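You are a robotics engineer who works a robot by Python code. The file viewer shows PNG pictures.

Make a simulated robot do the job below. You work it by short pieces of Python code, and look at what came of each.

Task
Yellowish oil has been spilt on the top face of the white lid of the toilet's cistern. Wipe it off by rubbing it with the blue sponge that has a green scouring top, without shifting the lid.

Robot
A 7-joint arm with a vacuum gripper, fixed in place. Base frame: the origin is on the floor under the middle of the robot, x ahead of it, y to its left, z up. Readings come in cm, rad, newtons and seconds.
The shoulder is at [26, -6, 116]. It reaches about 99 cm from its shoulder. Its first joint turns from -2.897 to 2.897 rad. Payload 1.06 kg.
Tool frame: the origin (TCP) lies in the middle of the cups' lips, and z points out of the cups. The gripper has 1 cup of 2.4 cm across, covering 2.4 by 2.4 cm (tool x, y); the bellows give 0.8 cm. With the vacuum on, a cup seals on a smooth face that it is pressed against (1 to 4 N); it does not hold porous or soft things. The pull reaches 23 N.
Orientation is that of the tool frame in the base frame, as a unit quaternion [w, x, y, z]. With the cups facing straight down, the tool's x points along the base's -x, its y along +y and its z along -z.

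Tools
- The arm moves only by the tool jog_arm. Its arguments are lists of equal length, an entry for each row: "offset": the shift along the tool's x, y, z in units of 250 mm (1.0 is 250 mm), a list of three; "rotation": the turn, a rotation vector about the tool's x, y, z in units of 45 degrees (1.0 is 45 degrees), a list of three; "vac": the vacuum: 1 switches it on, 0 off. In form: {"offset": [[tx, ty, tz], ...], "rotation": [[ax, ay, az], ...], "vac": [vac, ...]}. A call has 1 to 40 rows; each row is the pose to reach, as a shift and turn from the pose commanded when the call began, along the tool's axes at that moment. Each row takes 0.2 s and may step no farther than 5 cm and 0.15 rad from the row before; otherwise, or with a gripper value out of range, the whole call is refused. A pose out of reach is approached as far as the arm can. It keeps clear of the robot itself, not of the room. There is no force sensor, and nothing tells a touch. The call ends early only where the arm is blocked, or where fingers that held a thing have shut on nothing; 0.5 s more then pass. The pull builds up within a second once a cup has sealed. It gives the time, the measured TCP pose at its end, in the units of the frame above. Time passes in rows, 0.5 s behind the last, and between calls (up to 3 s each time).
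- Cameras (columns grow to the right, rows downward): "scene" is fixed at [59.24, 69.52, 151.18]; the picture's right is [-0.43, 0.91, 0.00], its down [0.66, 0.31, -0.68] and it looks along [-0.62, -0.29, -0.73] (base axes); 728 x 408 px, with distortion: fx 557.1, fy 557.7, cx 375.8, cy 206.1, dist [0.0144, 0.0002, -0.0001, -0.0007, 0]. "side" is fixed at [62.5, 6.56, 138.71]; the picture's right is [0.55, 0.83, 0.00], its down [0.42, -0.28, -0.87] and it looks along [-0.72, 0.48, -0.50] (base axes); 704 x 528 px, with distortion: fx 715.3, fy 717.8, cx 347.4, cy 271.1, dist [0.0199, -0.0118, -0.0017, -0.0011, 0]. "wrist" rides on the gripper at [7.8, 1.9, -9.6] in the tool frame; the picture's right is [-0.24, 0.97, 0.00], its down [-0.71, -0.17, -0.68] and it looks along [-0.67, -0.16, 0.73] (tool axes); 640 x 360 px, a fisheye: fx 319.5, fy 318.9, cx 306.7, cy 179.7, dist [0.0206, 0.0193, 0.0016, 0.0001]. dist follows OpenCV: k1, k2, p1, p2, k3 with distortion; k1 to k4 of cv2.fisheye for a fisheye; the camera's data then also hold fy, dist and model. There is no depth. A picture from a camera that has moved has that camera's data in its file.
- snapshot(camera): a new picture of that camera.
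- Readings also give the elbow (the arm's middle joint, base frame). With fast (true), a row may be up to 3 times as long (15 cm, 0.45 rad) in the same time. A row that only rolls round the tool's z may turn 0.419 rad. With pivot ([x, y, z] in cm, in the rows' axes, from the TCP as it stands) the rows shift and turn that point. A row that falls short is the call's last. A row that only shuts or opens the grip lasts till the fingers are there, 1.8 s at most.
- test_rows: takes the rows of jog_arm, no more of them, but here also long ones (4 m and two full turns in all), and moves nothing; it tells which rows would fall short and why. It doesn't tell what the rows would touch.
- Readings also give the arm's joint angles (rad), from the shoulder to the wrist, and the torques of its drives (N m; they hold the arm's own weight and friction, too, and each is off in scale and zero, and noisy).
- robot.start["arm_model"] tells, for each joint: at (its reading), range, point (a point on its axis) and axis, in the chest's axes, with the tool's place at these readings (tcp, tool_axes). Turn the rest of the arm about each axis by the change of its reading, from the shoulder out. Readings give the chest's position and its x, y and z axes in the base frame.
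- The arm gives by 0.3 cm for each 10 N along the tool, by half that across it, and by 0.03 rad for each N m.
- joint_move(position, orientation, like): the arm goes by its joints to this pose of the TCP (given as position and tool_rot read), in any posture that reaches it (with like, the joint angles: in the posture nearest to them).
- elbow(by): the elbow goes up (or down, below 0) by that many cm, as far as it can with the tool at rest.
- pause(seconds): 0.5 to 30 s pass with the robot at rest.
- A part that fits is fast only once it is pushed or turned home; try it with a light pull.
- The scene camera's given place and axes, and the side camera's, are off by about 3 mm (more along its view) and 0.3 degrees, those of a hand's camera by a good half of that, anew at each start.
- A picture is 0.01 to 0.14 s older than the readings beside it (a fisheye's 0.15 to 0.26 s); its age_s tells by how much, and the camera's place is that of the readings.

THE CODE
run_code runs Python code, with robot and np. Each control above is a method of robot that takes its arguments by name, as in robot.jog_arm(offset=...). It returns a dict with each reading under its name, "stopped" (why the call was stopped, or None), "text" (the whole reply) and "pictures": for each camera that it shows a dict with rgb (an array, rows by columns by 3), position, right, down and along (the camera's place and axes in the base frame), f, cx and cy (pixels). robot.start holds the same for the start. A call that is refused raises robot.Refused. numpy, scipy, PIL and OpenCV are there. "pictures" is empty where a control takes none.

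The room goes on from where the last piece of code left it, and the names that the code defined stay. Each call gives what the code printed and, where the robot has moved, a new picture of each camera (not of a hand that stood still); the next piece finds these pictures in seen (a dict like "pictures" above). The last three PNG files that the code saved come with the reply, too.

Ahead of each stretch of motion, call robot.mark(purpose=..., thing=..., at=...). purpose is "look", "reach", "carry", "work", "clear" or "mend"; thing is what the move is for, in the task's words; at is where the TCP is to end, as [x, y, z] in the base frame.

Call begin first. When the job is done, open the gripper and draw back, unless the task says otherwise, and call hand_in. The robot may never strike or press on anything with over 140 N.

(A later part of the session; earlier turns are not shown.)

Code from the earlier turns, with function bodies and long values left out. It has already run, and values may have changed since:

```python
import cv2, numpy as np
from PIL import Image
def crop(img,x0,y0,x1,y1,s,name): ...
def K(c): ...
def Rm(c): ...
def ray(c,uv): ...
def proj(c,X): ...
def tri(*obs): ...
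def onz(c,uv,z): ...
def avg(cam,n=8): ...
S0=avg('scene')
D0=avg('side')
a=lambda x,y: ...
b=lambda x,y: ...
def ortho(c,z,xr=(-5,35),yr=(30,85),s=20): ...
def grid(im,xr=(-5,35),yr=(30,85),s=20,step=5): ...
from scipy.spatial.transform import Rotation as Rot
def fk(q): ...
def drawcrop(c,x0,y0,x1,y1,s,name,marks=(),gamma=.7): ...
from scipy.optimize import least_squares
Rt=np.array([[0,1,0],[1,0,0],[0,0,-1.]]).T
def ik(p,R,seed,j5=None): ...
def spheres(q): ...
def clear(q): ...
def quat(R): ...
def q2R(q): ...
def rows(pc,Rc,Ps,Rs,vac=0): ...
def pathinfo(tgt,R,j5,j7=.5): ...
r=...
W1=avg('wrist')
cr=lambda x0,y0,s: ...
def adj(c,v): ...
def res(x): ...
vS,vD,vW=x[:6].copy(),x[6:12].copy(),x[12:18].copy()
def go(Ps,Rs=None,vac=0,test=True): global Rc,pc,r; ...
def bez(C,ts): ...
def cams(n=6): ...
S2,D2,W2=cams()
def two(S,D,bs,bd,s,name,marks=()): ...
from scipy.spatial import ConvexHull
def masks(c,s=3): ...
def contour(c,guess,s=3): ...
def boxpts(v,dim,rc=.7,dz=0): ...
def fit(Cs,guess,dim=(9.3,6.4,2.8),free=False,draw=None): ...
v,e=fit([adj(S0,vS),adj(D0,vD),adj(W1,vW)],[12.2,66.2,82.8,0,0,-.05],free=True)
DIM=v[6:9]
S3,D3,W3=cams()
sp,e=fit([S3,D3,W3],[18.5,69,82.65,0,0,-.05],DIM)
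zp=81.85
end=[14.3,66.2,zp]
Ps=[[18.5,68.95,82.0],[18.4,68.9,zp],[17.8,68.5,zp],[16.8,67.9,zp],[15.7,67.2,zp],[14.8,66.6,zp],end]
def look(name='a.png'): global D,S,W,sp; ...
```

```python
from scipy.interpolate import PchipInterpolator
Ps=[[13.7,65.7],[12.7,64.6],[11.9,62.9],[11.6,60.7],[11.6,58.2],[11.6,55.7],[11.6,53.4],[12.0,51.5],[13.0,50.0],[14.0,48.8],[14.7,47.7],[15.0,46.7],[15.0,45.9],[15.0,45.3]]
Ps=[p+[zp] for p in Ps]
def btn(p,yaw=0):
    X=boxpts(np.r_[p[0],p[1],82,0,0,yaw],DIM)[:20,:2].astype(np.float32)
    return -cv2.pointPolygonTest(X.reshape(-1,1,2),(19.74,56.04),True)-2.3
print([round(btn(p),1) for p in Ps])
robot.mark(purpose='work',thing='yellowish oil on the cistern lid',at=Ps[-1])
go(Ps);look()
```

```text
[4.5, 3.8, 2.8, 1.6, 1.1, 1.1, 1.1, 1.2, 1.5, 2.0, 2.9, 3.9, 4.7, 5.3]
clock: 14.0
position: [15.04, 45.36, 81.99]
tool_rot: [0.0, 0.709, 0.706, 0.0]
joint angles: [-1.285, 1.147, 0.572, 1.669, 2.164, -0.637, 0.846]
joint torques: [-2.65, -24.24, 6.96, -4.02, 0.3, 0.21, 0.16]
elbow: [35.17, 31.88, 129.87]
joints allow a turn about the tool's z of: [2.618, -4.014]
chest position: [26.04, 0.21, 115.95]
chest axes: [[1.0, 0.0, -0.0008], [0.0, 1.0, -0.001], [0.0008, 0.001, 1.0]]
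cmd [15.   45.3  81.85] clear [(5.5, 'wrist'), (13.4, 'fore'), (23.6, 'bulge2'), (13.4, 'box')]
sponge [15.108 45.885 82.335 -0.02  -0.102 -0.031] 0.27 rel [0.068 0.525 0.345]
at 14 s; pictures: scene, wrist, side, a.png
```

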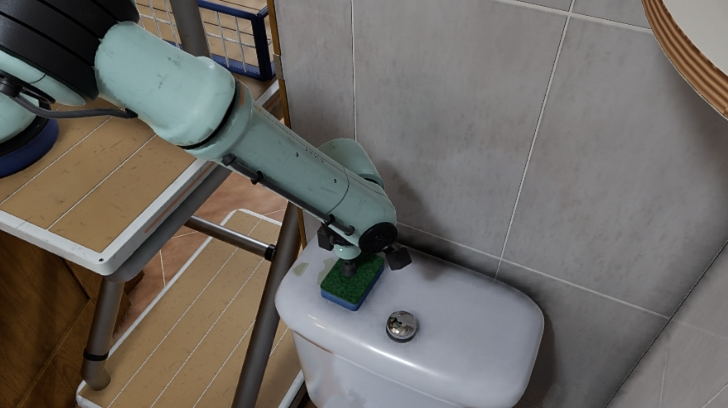

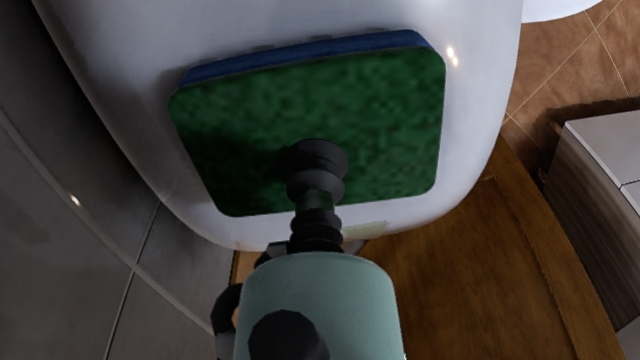

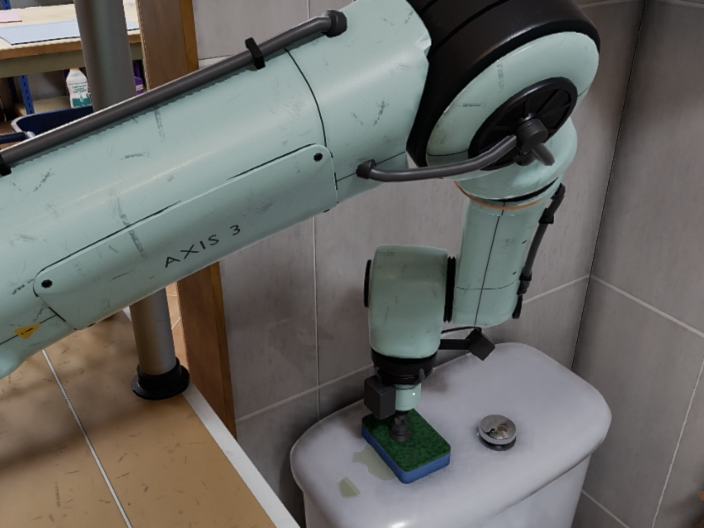

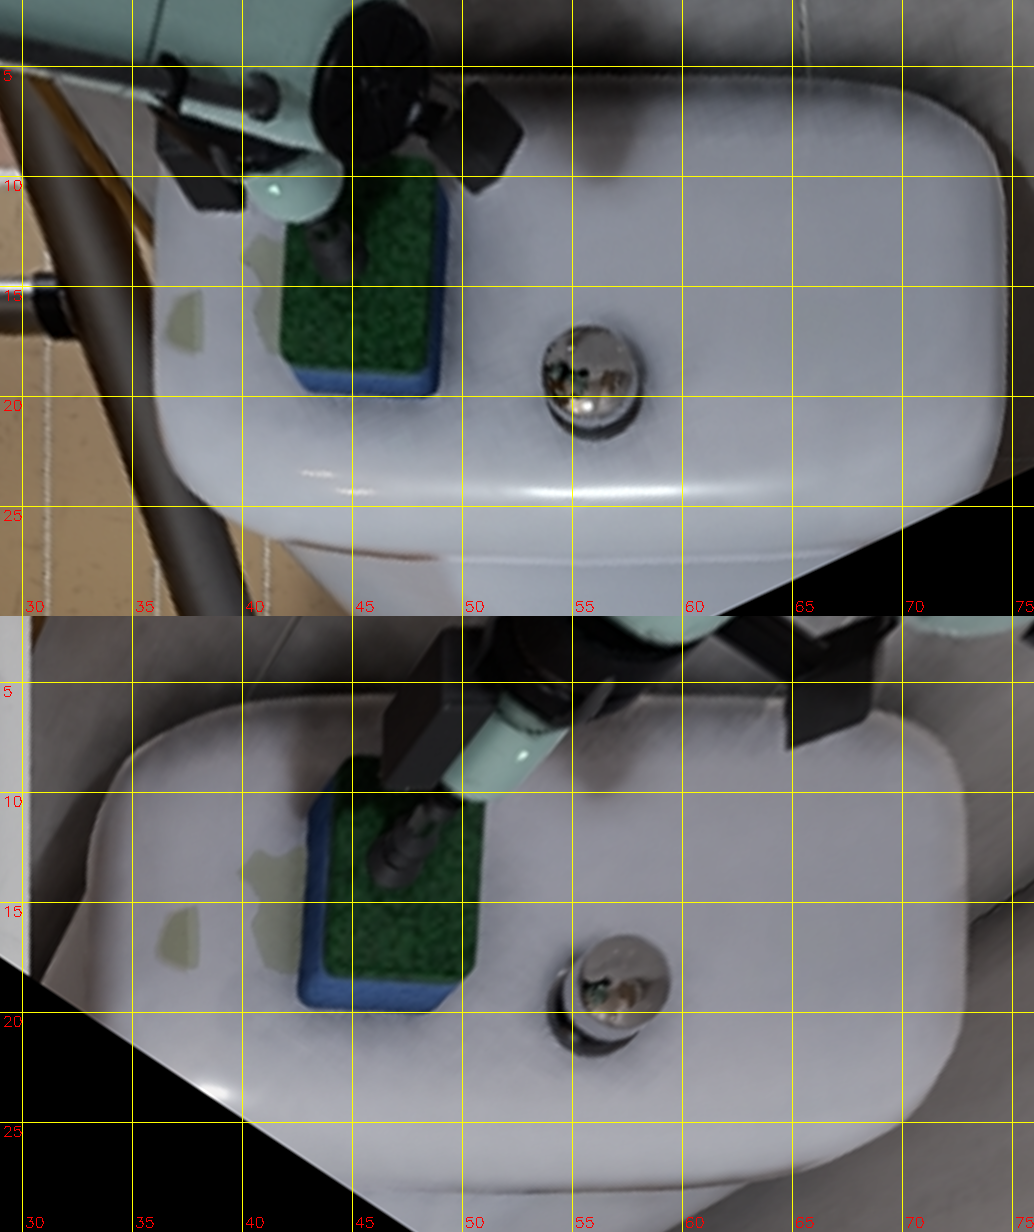

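```python
two(S,D,(270,235,350,315),(315,440,395,520),9,'b.png')
drawcrop(W,150,10,470,280,4,'c.png',gamma=.55)
print(fit([S,D],sp,DIM),fit([W],sp,DIM))
two(S,D,(300,225,400,325),(355,392,455,492),7,'a.png',[(r['position'],'')])
```

```text
(array([14.999, 45.942, 82.223, -0.018, -0.101, -0.042]), np.float64(0.32038842601981243)) (array([15.299, 45.736, 82.129,  0.026, -0.006, -0.058]), np.float64(0.10268643888066922))
at 14 s; pictures: b.png, c.png, a.png
```

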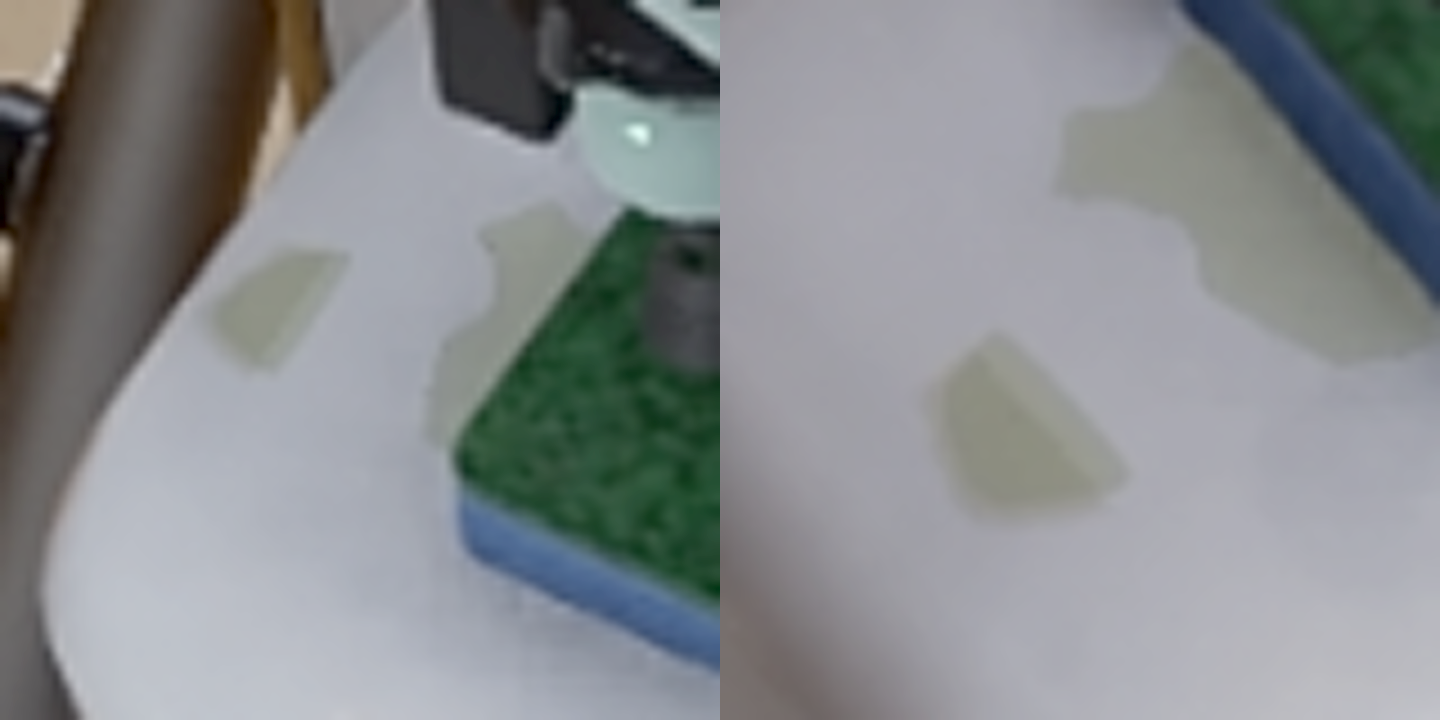

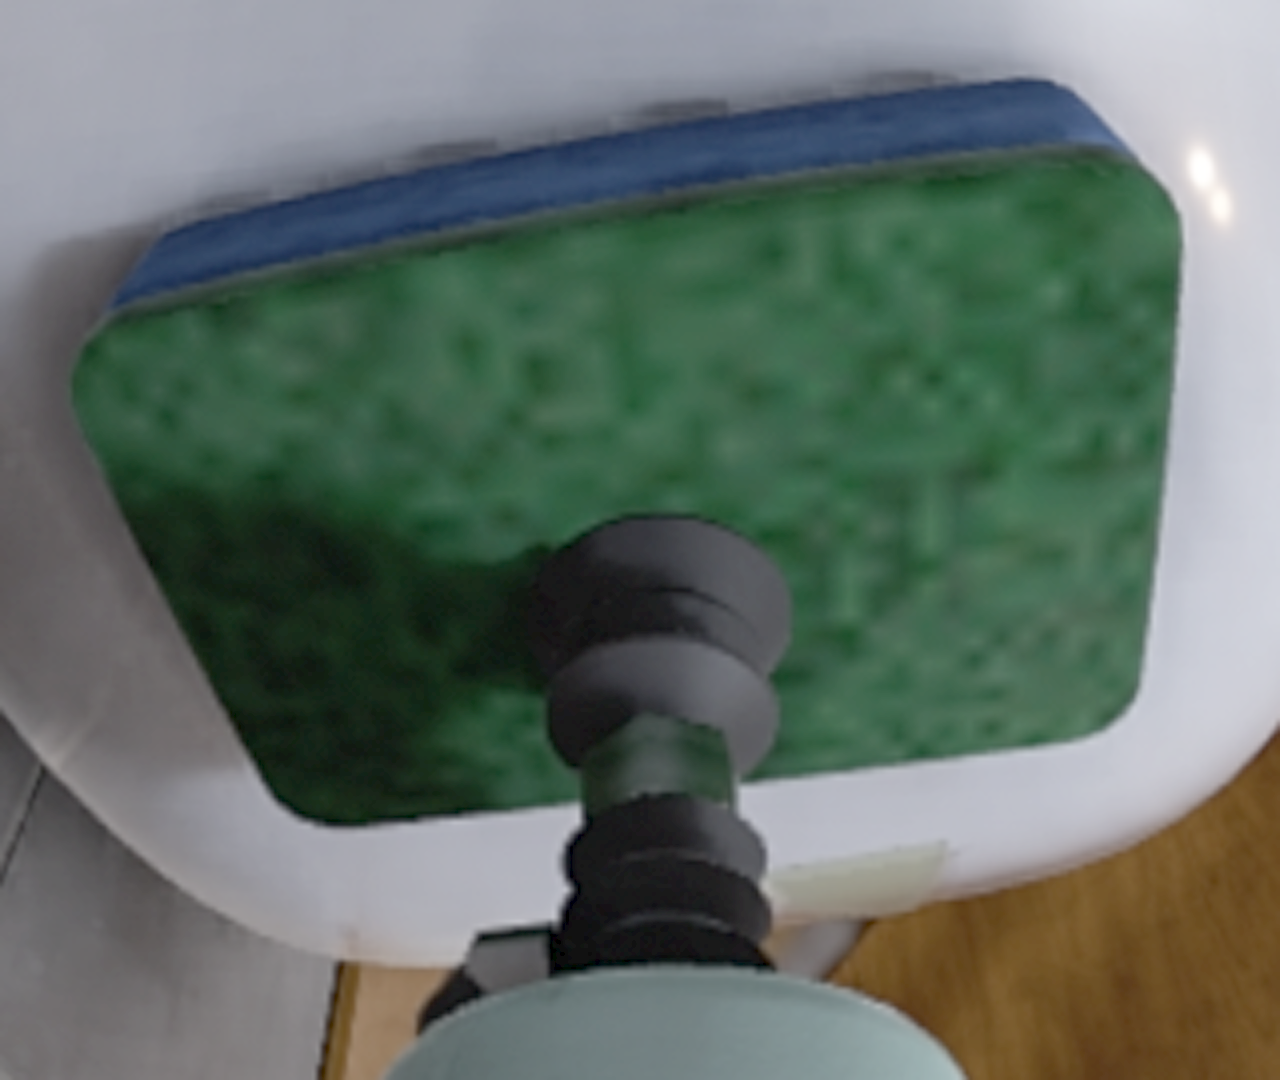

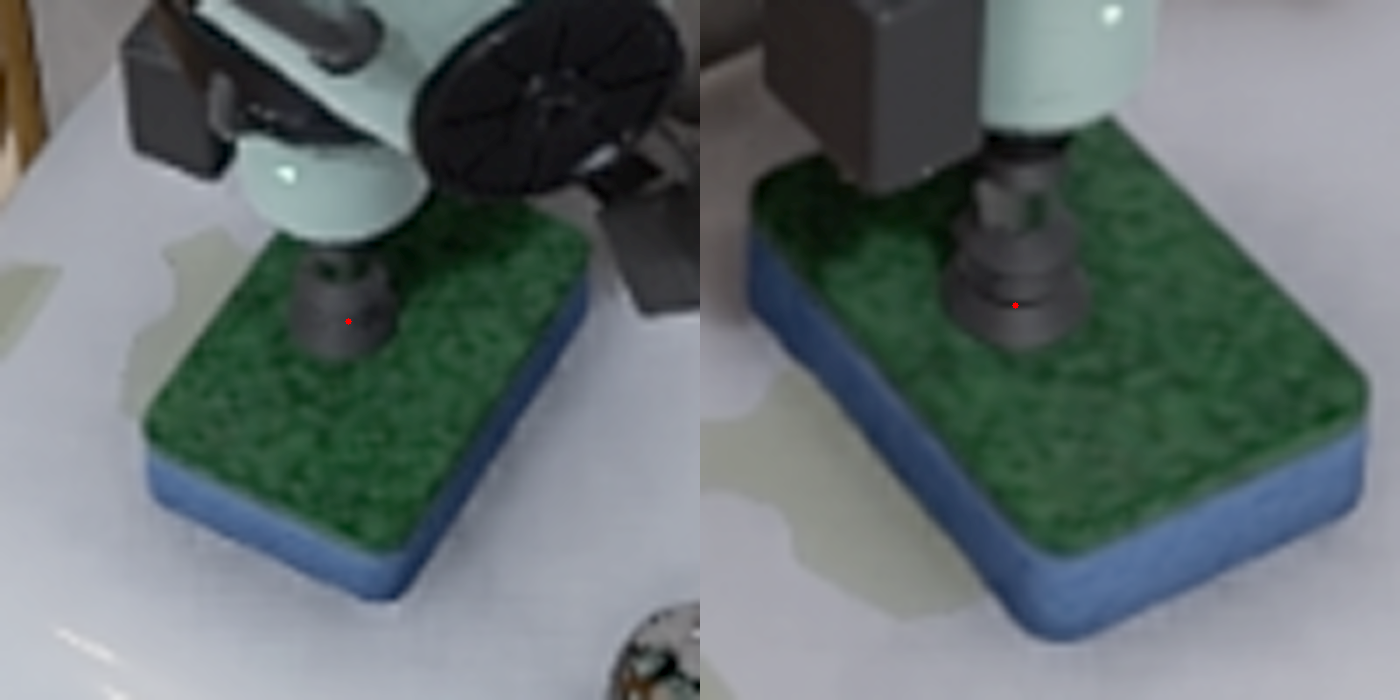

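```python
s_=cr(270,235,9);d_=cr(315-80,440,9);w_=cr(150,10,4)
print('back inner',tri((S,s_(352,255)),(D,d_(998,328))))
print('front inner',tri((S,s_(272,374)),(D,d_(1134,478)),(W,w_(948,840))))
print('back outer',tri((S,s_(277,250)),(D,d_(922,388))))
print('front outer',tri((S,s_(208,330)),(D,d_(972,519))))
print('puddle tip',tri((S,s_(480,233)),(D,d_(1068,112))))
print('puddle front',tri((S,s_(425,432)),(D,d_(1340,364))))
# silhouettes of the -y end
for c,uv in ((S,s_(190,285)),(W,w_(870,918)),(W,w_(450,966))):
    print([onz(c,uv,z)[0].round(2).tolist() for z in (80,79.5,79,78.5,78)])
for w,g in((W3,[18.5,69,82.6,0,0,-.05]),(W2,[18.5,69,82.6,0,0,-.05]),(adj(W1,vW),[12.2,66.2,82.6,0,0,-.05])): print(fit([w],g,DIM))
```

```text
back inner (array([15.02, 38.04, 79.77]), [array([ 0. , -0.2]), array([0.2, 0.2])])
front inner (array([17.92, 38.08, 79.82]), [array([-0.2,  0. ]), array([0.3, 0. ]), array([-0.6,  0.2])])
back outer (array([15.38, 36.75, 79.74]), [array([ 0.1, -0.6]), array([0.6, 0.8])])
front outer (array([17.13, 36.34, 79.33]), [array([ 0.2, -0.8]), array([0.7, 1. ])])
puddle tip (array([13.84, 40.13, 80.8 ]), [array([ 0.5, -2.6]), array([2.2, 3.1])])
puddle front (array([17.87, 41.11, 79.89]), [array([ 0. , -0.1]), array([0.1, 0.1])])
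[[16.96, 35.92, 80.0], [16.67, 35.68, 79.5], [16.37, 35.44, 79.0], [16.07, 35.2, 78.5], [15.77, 34.96, 78.0]]
[[16.64, 36.72, 80.0], [16.64, 36.02, 79.5], [16.63, 35.31, 79.0], [16.62, 34.61, 78.5], [16.62, 33.9, 78.0]]
[[10.0, 37.01, 80.0], [9.7, 36.31, 79.5], [9.4, 35.62, 79.0], [9.11, 34.93, 78.5], [8.81, 34.23, 78.0]]
(array([18.516, 69.128, 82.514, -0.029, -0.017, -0.041]), np.float64(0.2265281453203928))
(array([18.444, 68.944, 82.706,  0.005,  0.003, -0.046]), np.float64(0.06635354004285719))
(array([12.124, 66.228, 82.733,  0.025,  0.003, -0.068]), np.float64(0.08089932193672988))
at 14 s; pictures: none, as the robot has not moved
```

```python
def look(name='a.png',yr=(29,62)):
    global sp,S,D,W
    S,D,W=cams()
    g=np.r_[r['position'][0]+.2,r['position'][1]+.3,r['position'][2]+.2,sp[3],0,sp[5]]
    sp,e=fit([W],g,DIM);print('sponge',sp,round(e,2),'rel',sp[:3]-r['position'])
    kw=dict(xr=(3,30),yr=yr,s=24)
    Image.fromarray(np.hstack([grid(ortho(c,79.9,**kw),**kw) for c in (S,D)])).save(name)
Ps=[[15.05,44.6,81.85],[15.1,43.7,81.85],[15.15,42.8,81.83],[15.2,41.9,81.8],[15.2,41.2,81.77],[15.2,40.6,81.73],[15.2,40.2,81.7]]
robot.mark(purpose='work',thing='yellowish oil on the cistern lid',at=Ps[-1])
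go(Ps);look()
two(S,D,(270,215,380,325),(315,405,425,515),7,'b.png',[(r['position'],'')])
```

```text
clock: 15.9
position: [15.17, 40.23, 81.67]
tool_rot: [0.0, 0.709, 0.706, -0.001]
joint angles: [-1.307, 1.091, 0.529, 1.824, 2.089, -0.539, 0.984]
joint torques: [-1.82, -23.43, 5.76, -2.58, 0.11, 0.09, 0.15]
elbow: [33.94, 31.7, 132.14]
joints allow a turn about the tool's z of: [2.618, -4.189]
chest position: [26.03, 0.21, 115.95]
chest axes: [[1.0, 0.0, -0.0007], [0.0, 1.0, -0.0009], [0.0007, 0.0009, 1.0]]
cmd [15.2 40.2 81.7] clear [(5.6, 'wrist'), (10.8, 'fore'), (26.2, 'bulge2'), (8.3, 'box')]
sponge [15.283 40.807 82.186  0.036 -0.018 -0.069] 0.11 rel [0.113 0.577 0.516]
at 16 s; pictures: scene, wrist, side, a.png, b.png
```

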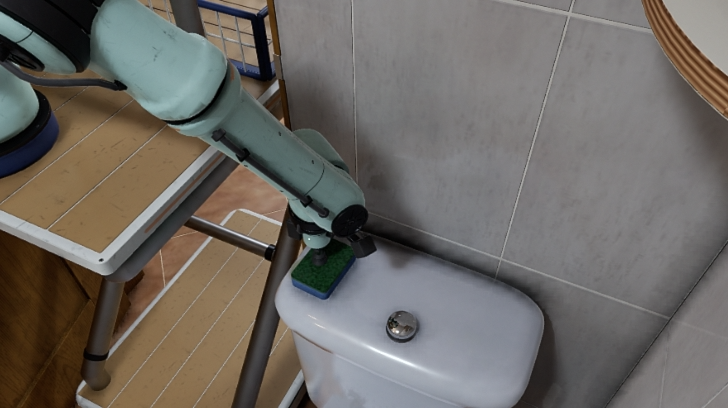

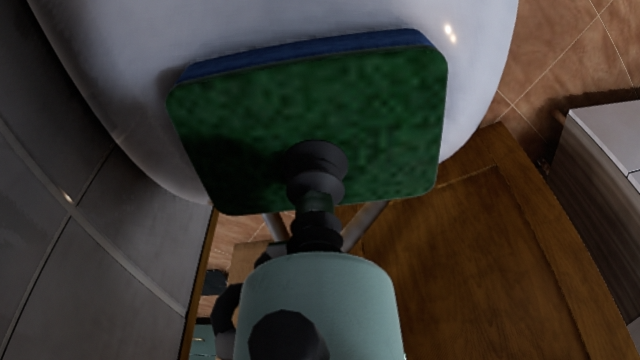

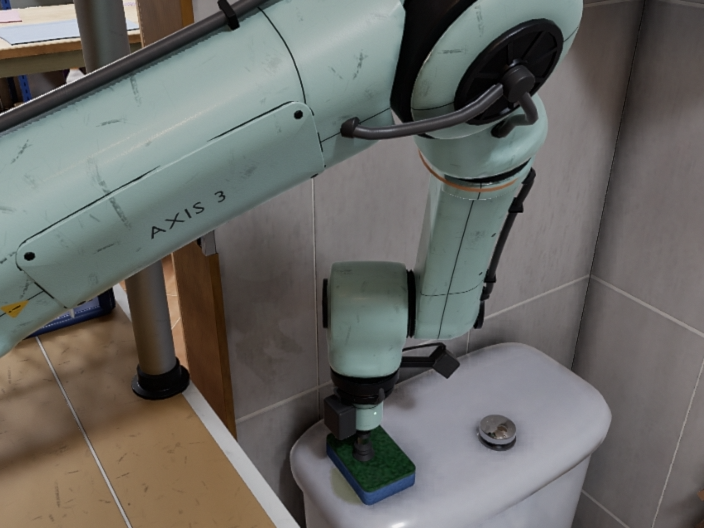

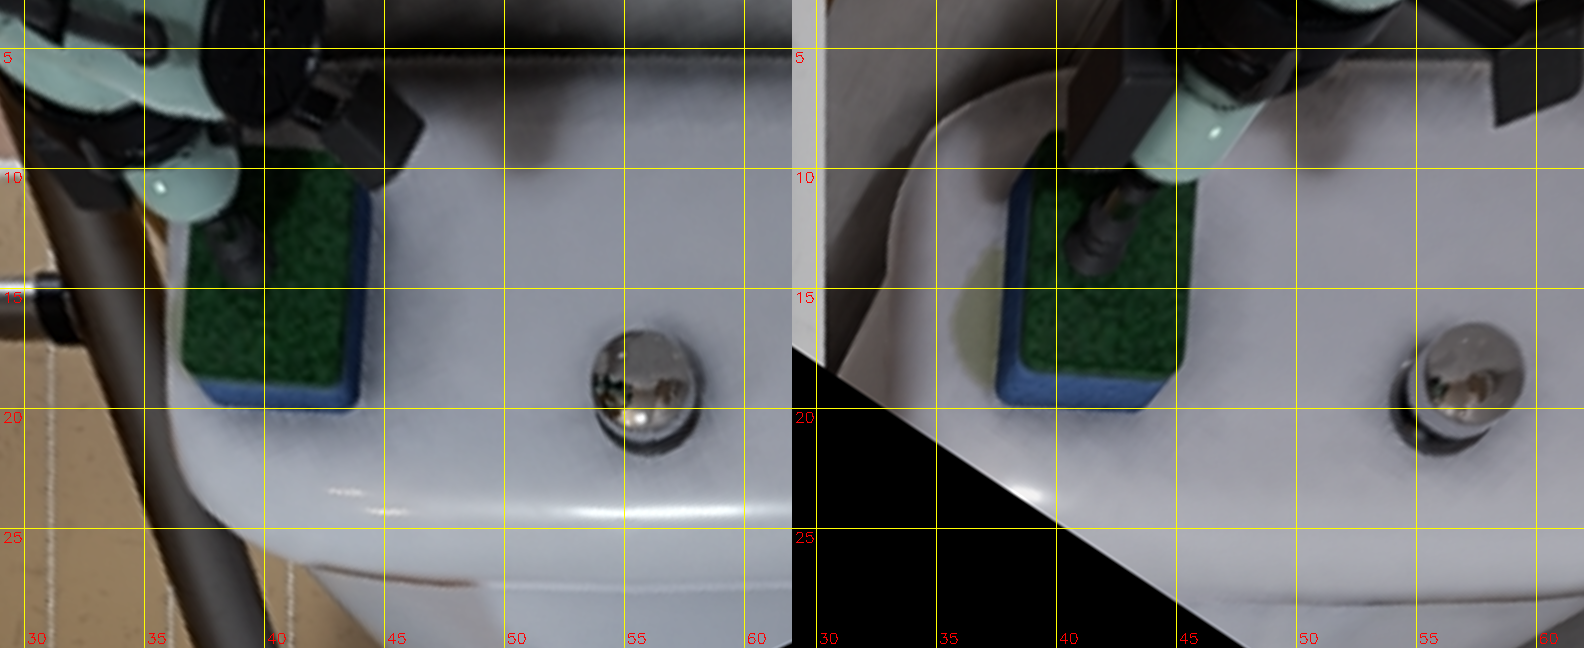

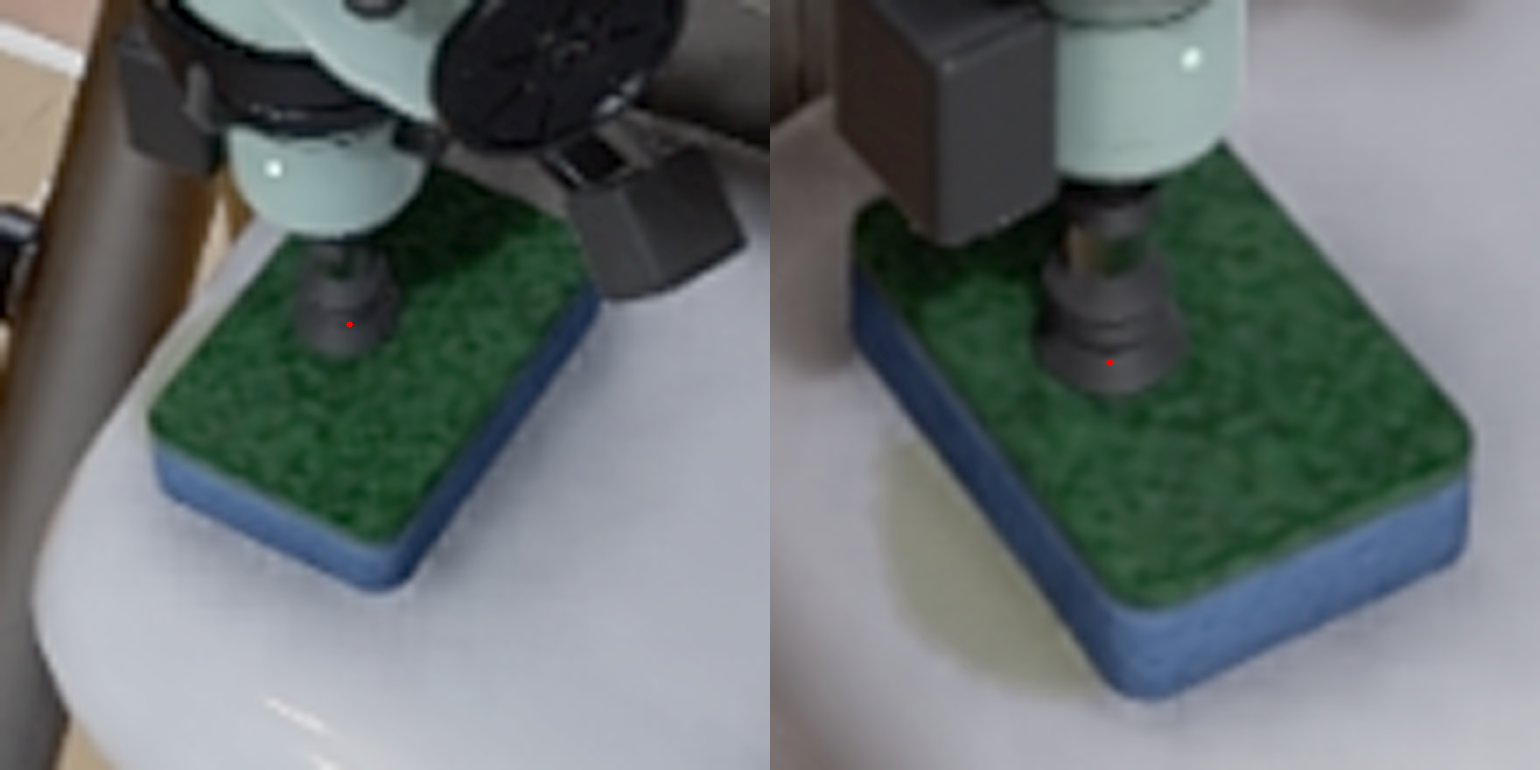

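```python
def tilt(th,yaw=0): return Rot.from_rotvec([th,0,0]).as_matrix()@Rot.from_rotvec([0,0,yaw]).as_matrix()@Rt
T=[[15.3,39.6,81.69,0],[15.4,38.9,81.66,.02],[15.5,38.3,81.61,.05],[15.5,37.85,81.55,.10],[15.5,37.6,81.46,.15]]
robot.mark(purpose='work',thing='yellowish oil on the cistern lid',at=T[-1][:3])
go([t[:3] for t in T],[tilt(t[3]) for t in T]);sp[3]=.15;look()
two(S,D,(255,210,365,320),(300,415,410,525),7,'b.png',[(r['position'],'')])
```

```text
clock: 17.4
position: [15.39, 37.56, 81.71]
tool_rot: [-0.053, 0.706, 0.704, 0.053]
joint angles: [-1.511, 0.979, 0.319, 1.963, 1.808, -0.288, 1.408]
joint torques: [-1.86, -22.25, 3.77, -2.45, -0.07, -0.02, 0.12]
elbow: [26.98, 30.64, 135.89]
joints allow a turn about the tool's z of: [2.618, -4.363]
chest position: [26.03, 0.2, 115.95]
chest axes: [[1.0, -0.0001, -0.0007], [0.0001, 1.0, -0.0008], [0.0007, 0.0008, 1.0]]
cmd [15.5  37.6  81.46] clear [(5.9, 'wrist'), (6.4, 'fore'), (27.7, 'bulge2'), (4.6, 'box')]
sponge [15.735 38.085 81.945  0.028 -0.017 -0.091] 0.12 rel [0.345 0.525 0.235]
at 17 s; pictures: scene, wrist, side, a.png, b.png
```

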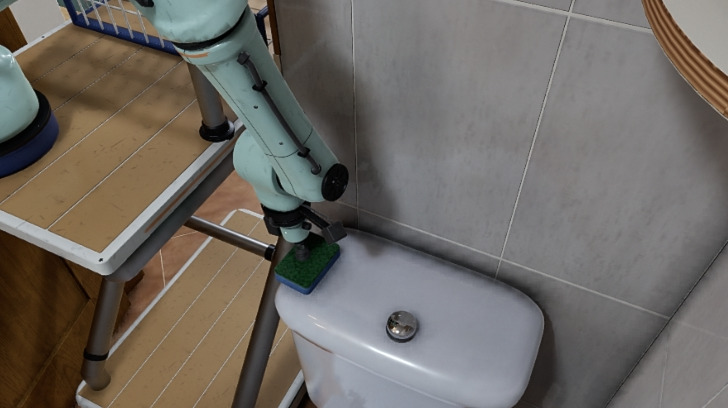

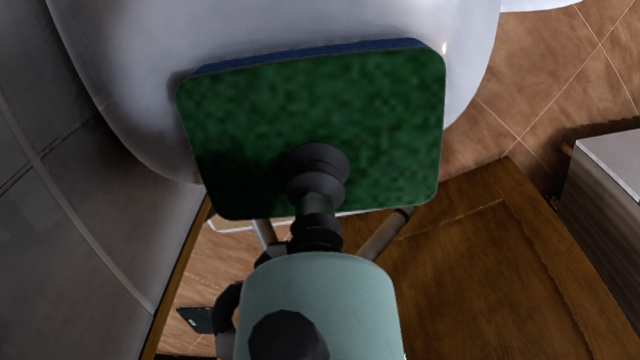

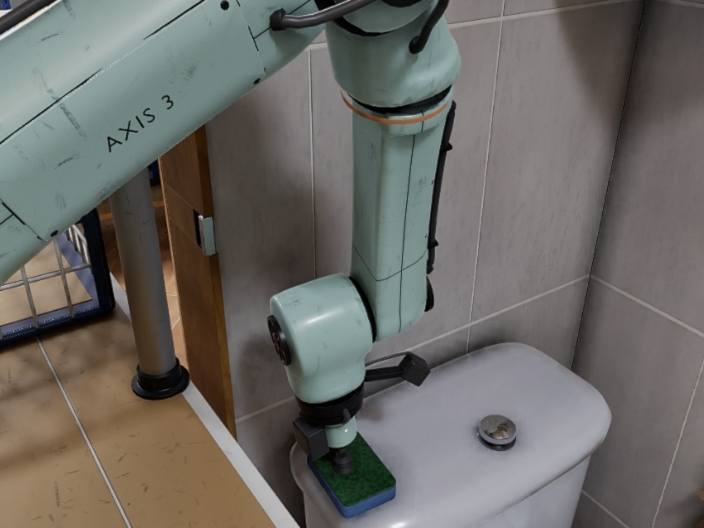

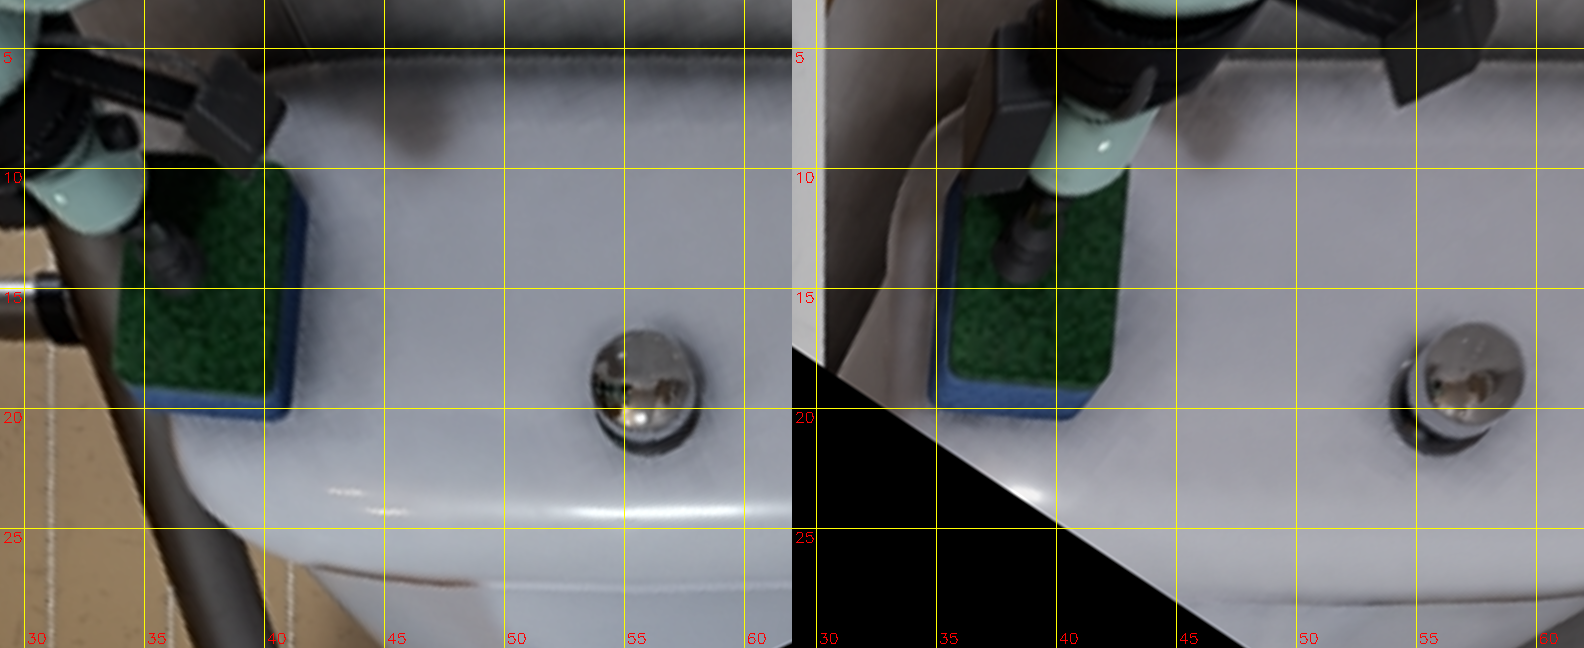

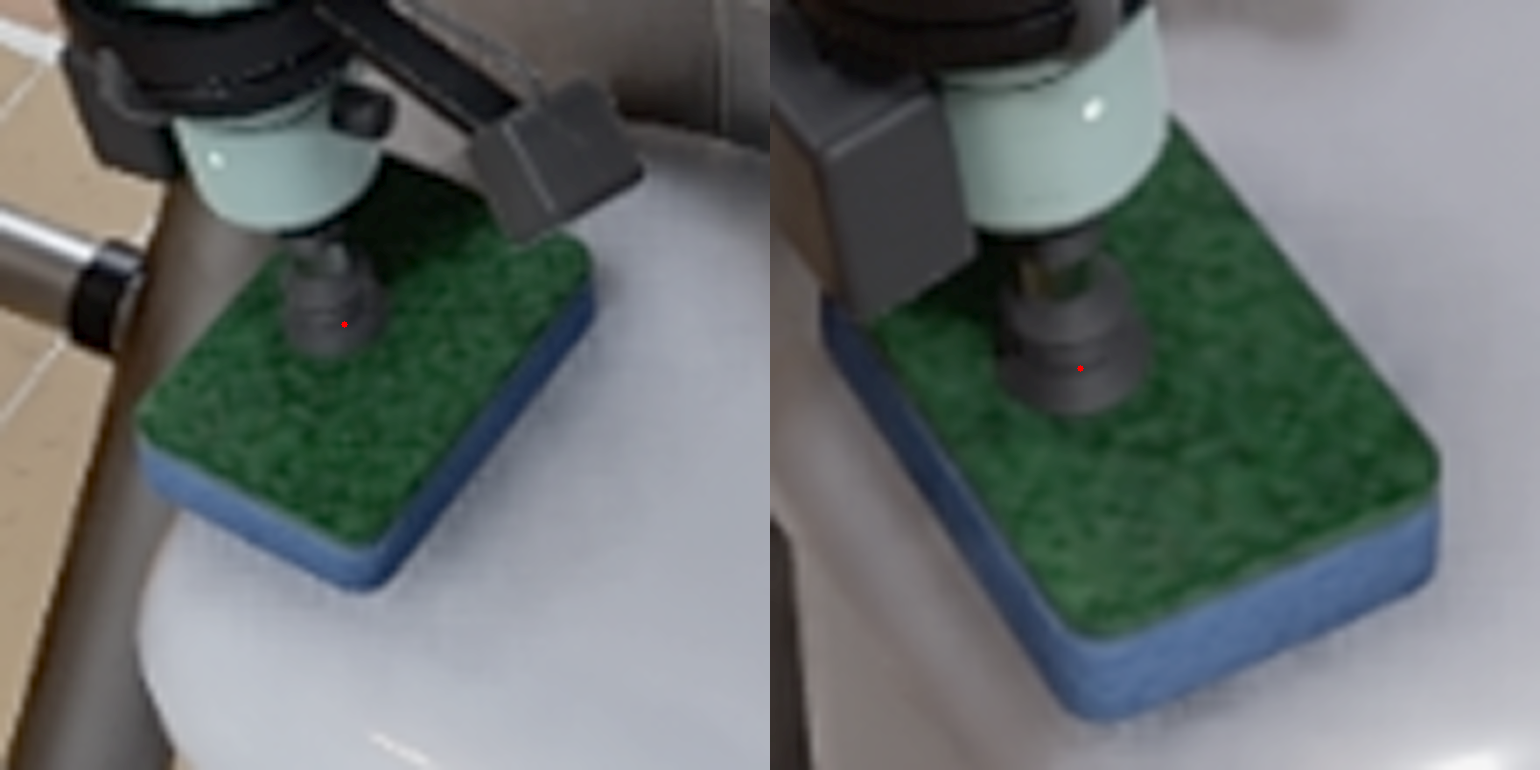

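```python
T=[[15.5,38.0,81.48,.13],[15.5,38.8,81.53,.10],[15.4,39.8,81.6,.06],[15.3,41.0,81.66,.03],[15.1,42.4,81.7,.01],[14.9,44.0,81.72,0],[14.7,45.6,81.74,0],[14.5,46.9,81.75,0],[14.4,47.6,81.75,0]]
robot.mark(purpose='work',thing='yellowish oil on the cistern lid',at=T[-1][:3])
go([t[:3] for t in T],[tilt(t[3]) for t in T]);sp[3]=0;look()
two(S,D,(265,215,375,325),(300,415,410,525),7,'b.png',[(r['position'],'')])
def yel(c,kw):
    o=ortho(c,79.9,**kw).astype(np.float32);o=cv2.GaussianBlur(o,(0,0),2)
    y=(o[...,1]-o[...,2])/(o.sum(2)/3+1)
    return cv2.cvtColor(np.clip((y+.14)/.2*255,0,255).astype(np.uint8),cv2.COLOR_GRAY2RGB)
kw=dict(xr=(3,30),yr=(29,62),s=24)
Image.fromarray(np.hstack([grid(yel(c,kw),**kw) for c in (S,D)])).save('c.png')
```

```text
clock: 19.6
position: [14.28, 47.59, 81.99]
tool_rot: [0.0, 0.708, 0.706, -0.001]
joint angles: [-1.288, 1.183, 0.599, 1.585, 2.185, -0.691, 0.801]
joint torques: [-2.07, -25.62, 6.8, -5.57, 0.19, 0.38, 0.1]
elbow: [34.83, 32.78, 128.55]
joints allow a turn about the tool's z of: [2.618, -3.84]
chest position: [26.04, 0.21, 115.95]
chest axes: [[1.0, 0.0, -0.0007], [0.0, 1.0, -0.0009], [0.0007, 0.0009, 1.0]]
cmd [14.4  47.6  81.75] clear [(4.9, 'wrist'), (14.1, 'fore'), (22.3, 'bulge2'), (15.8, 'box')]
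sponge [14.589 48.045 82.096  0.034 -0.007 -0.103] 0.11 rel [0.309 0.455 0.106]
at 20 s; pictures: scene, wrist, side, a.png, b.png, c.png
```

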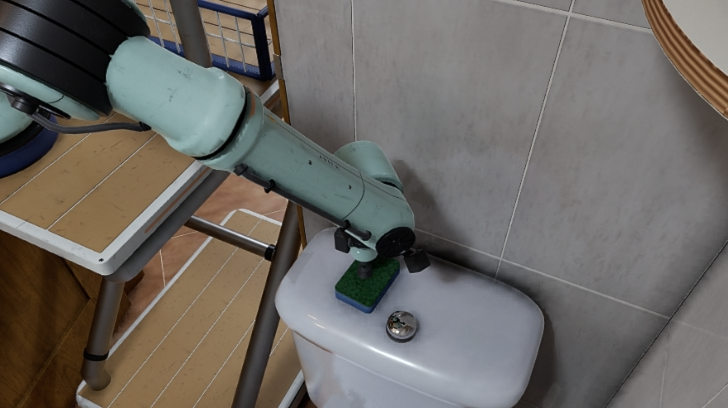

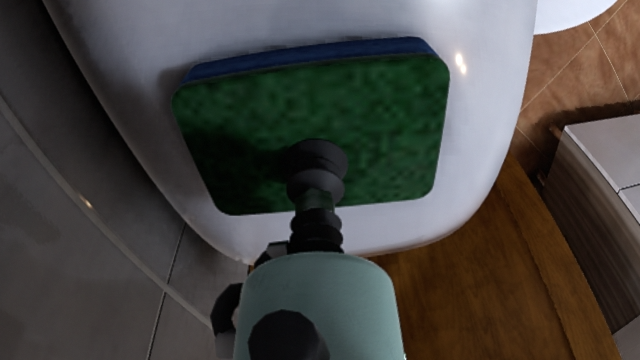

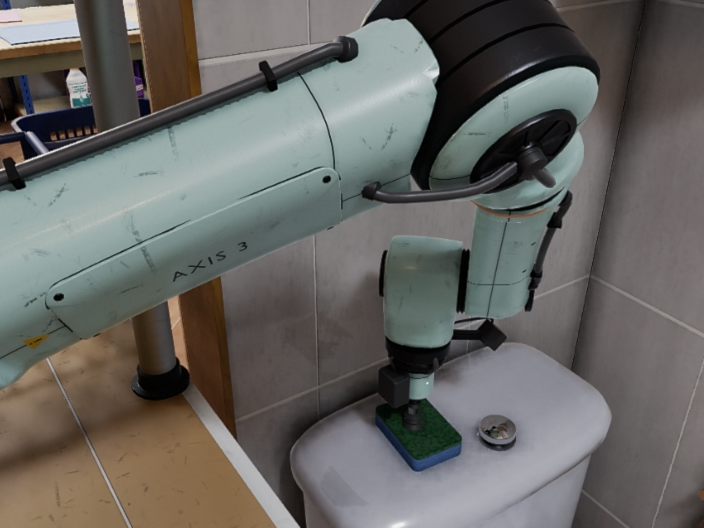

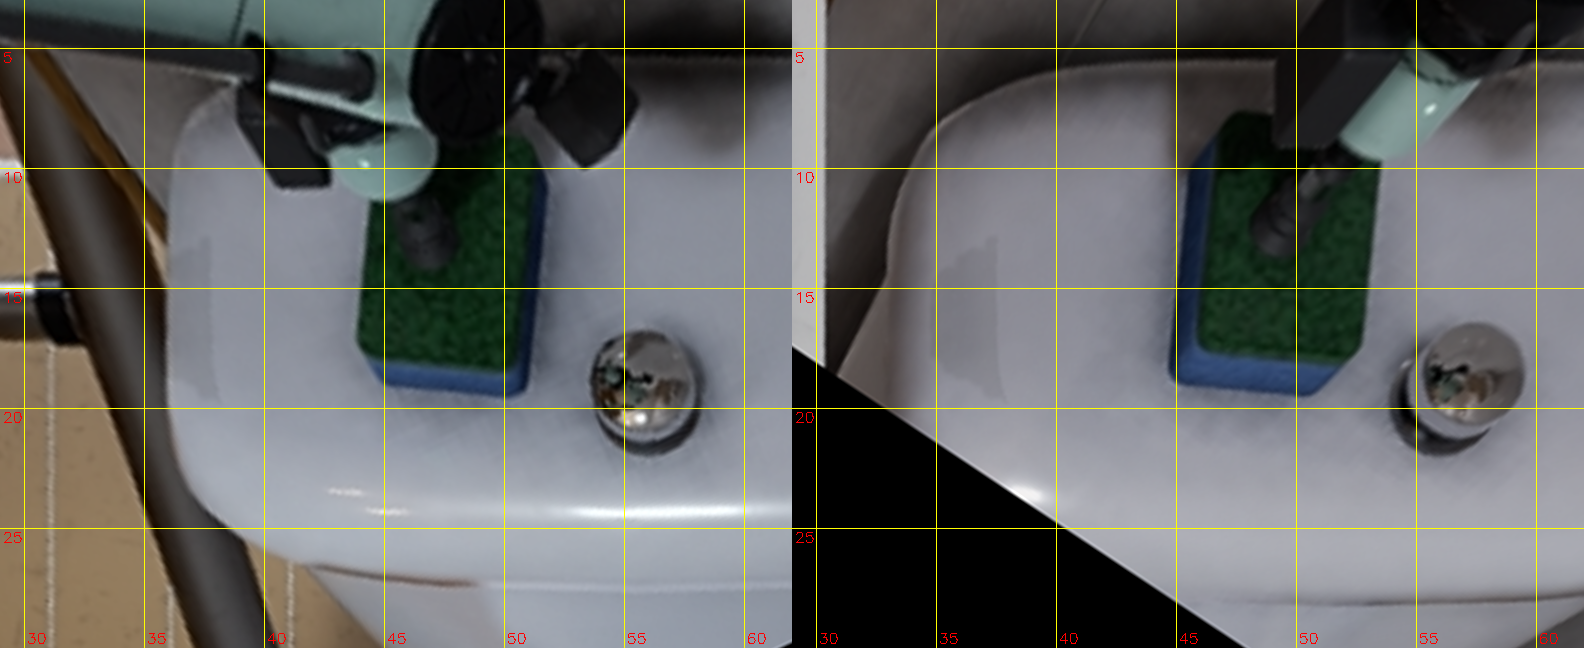

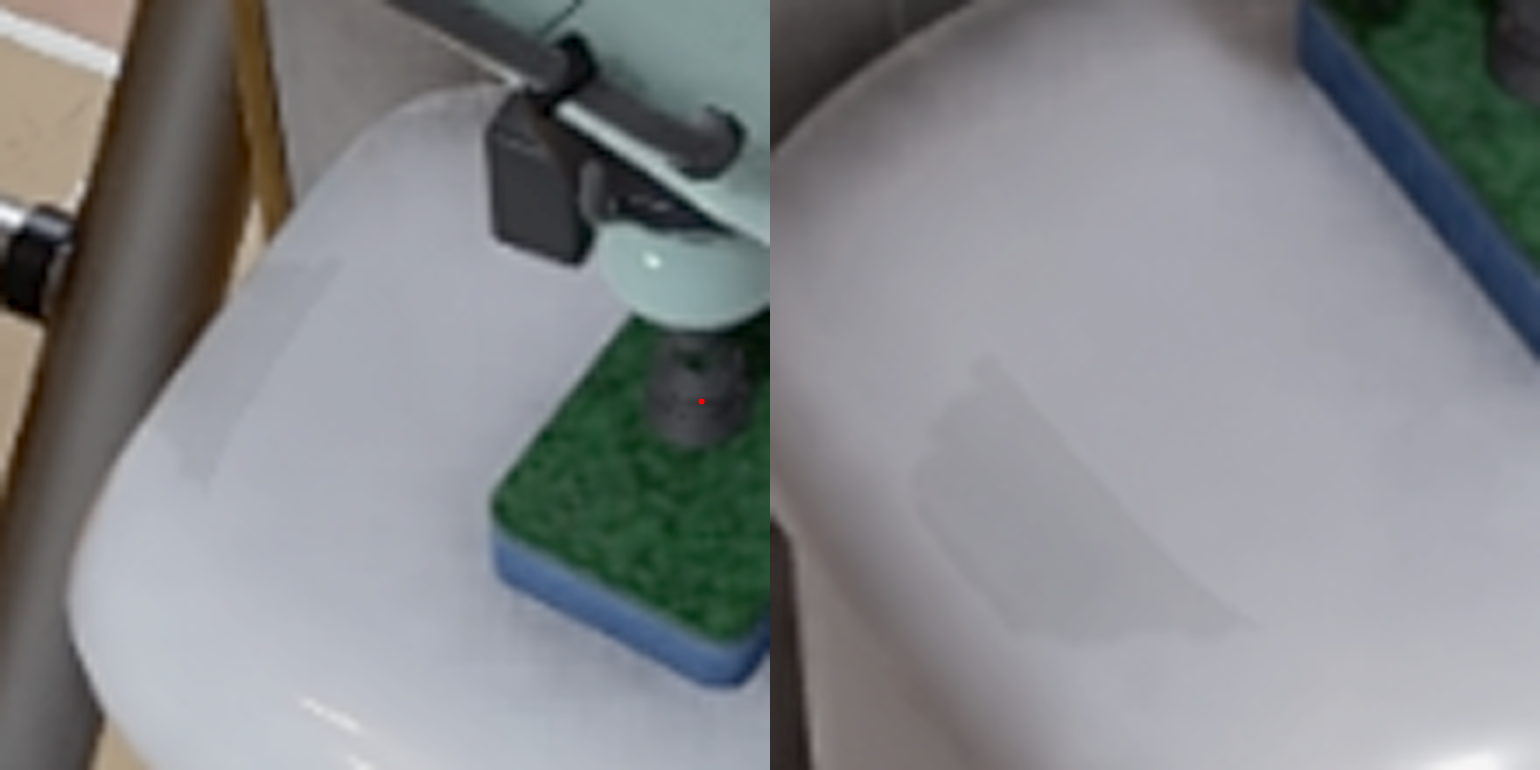

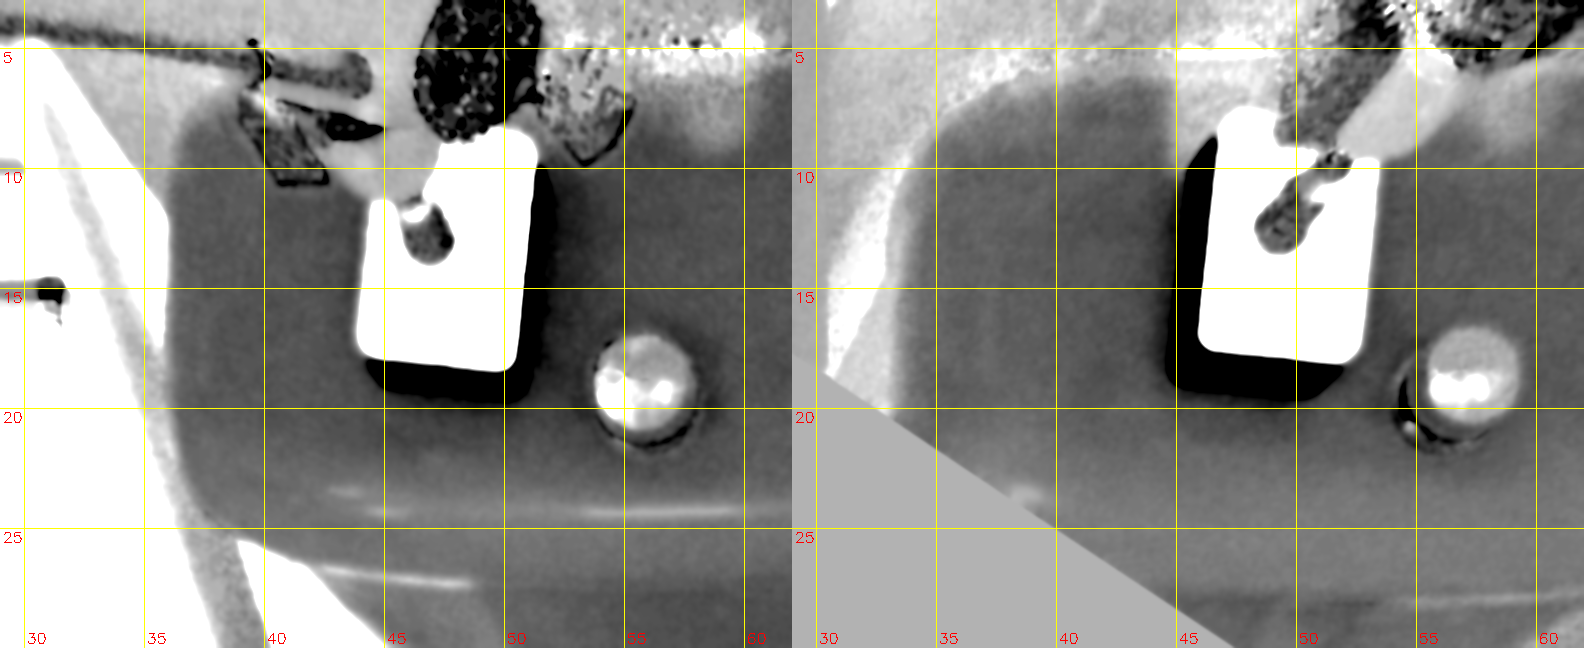

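```python
Sa,Da=S,D
T=[[14.4,46.8,81.7,0],[14.4,45.2,81.68,0],[14.4,43.3,81.66,0],[14.4,41.4,81.62,.02],[14.4,39.7,81.55,.05],[14.5,38.4,81.46,.08],[14.9,37.6,81.4,.10],
[15.7,37.4,81.36,.11],[16.6,37.4,81.35,.11],[17.1,37.45,81.35,.11],[16.6,37.4,81.35,.11],[15.6,37.4,81.35,.11],[14.7,37.4,81.35,.11],[14.3,37.4,81.35,.11],[14.8,37.4,81.35,.11],[15.7,37.4,81.35,.11],[16.6,37.4,81.35,.11],[17.1,37.45,81.35,.11],[16.7,37.45,81.35,.11],[16.1,37.7,81.38,.10],
[15.8,38.5,81.45,.08],[15.7,39.7,81.53,.05],[15.6,41.2,81.6,.02],[15.4,42.9,81.65,0],[15.1,44.7,81.68,0],[14.7,46.4,81.7,0],[14.2,47.9,81.7,0],[13.7,49.1,81.72,0],[13.4,49.7,81.72,0]]
print([round(btn([t[0]+.3,t[1]+.5],-.1),1) for t in T[-4:]])
robot.mark(purpose='work',thing='yellowish oil on the cistern lid',at=T[-1][:3])
go([t[:3] for t in T],[tilt(t[3]) for t in T]);sp[3]=0;look()
two(S,D,(265,215,375,325),(300,415,410,525),7,'b.png',[(r['position'],'')])
def ratio(c,c0,kw,g=.15):
    o=cv2.GaussianBlur(ortho(c,79.9,**kw).astype(np.float32),(0,0),2)+1;o0=cv2.GaussianBlur(ortho(c0,79.9,**kw).astype(np.float32),(0,0),2)+1
    q=o/o0;s=kw['s'];q/=np.median(q[int((20-kw['xr'][0])*s):int((22-kw['xr'][0])*s),int((39-kw['yr'][0])*s):int((43-kw['yr'][0])*s)].reshape(-1,3),0)
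    return np.clip(128+(q-1)/g*128,0,255).astype(np.uint8)
Image.fromarray(np.vstack([np.hstack([grid(ratio(c,c0,kw),**kw) for c,c0 in zip(cs,(adj(S0,vS),adj(D0,vD)))]) for cs in ((Sa,Da),(S,D))])).save('c.png')
```

```text
[4.1, 2.7, 1.6, 1.2]
clock: 25.8
position: [13.38, 49.61, 82.1]
tool_rot: [0.002, 0.708, 0.707, 0.0]
joint angles: [-1.309, 1.211, 0.613, 1.506, 2.208, -0.737, 0.768]
joint torques: [-1.77, -26.09, 7.27, -5.41, 0.28, 0.48, 0.15]
elbow: [34.09, 33.01, 127.38]
joints allow a turn about the tool's z of: [2.618, -3.84]
chest position: [26.04, 0.21, 115.95]
chest axes: [[1.0, 0.0, -0.0007], [0.0, 1.0, -0.0009], [0.0007, 0.0009, 1.0]]
cmd [13.4  49.7  81.72] clear [(3.8, 'wrist'), (14.2, 'fore'), (21.0, 'bulge2'), (17.4, 'fore')]
sponge [14.034 49.2   82.054  0.044 -0.017 -0.183] 0.14 rel [ 0.654 -0.41  -0.046]
at 26 s; pictures: scene, wrist, side, a.png, b.png, c.png
```

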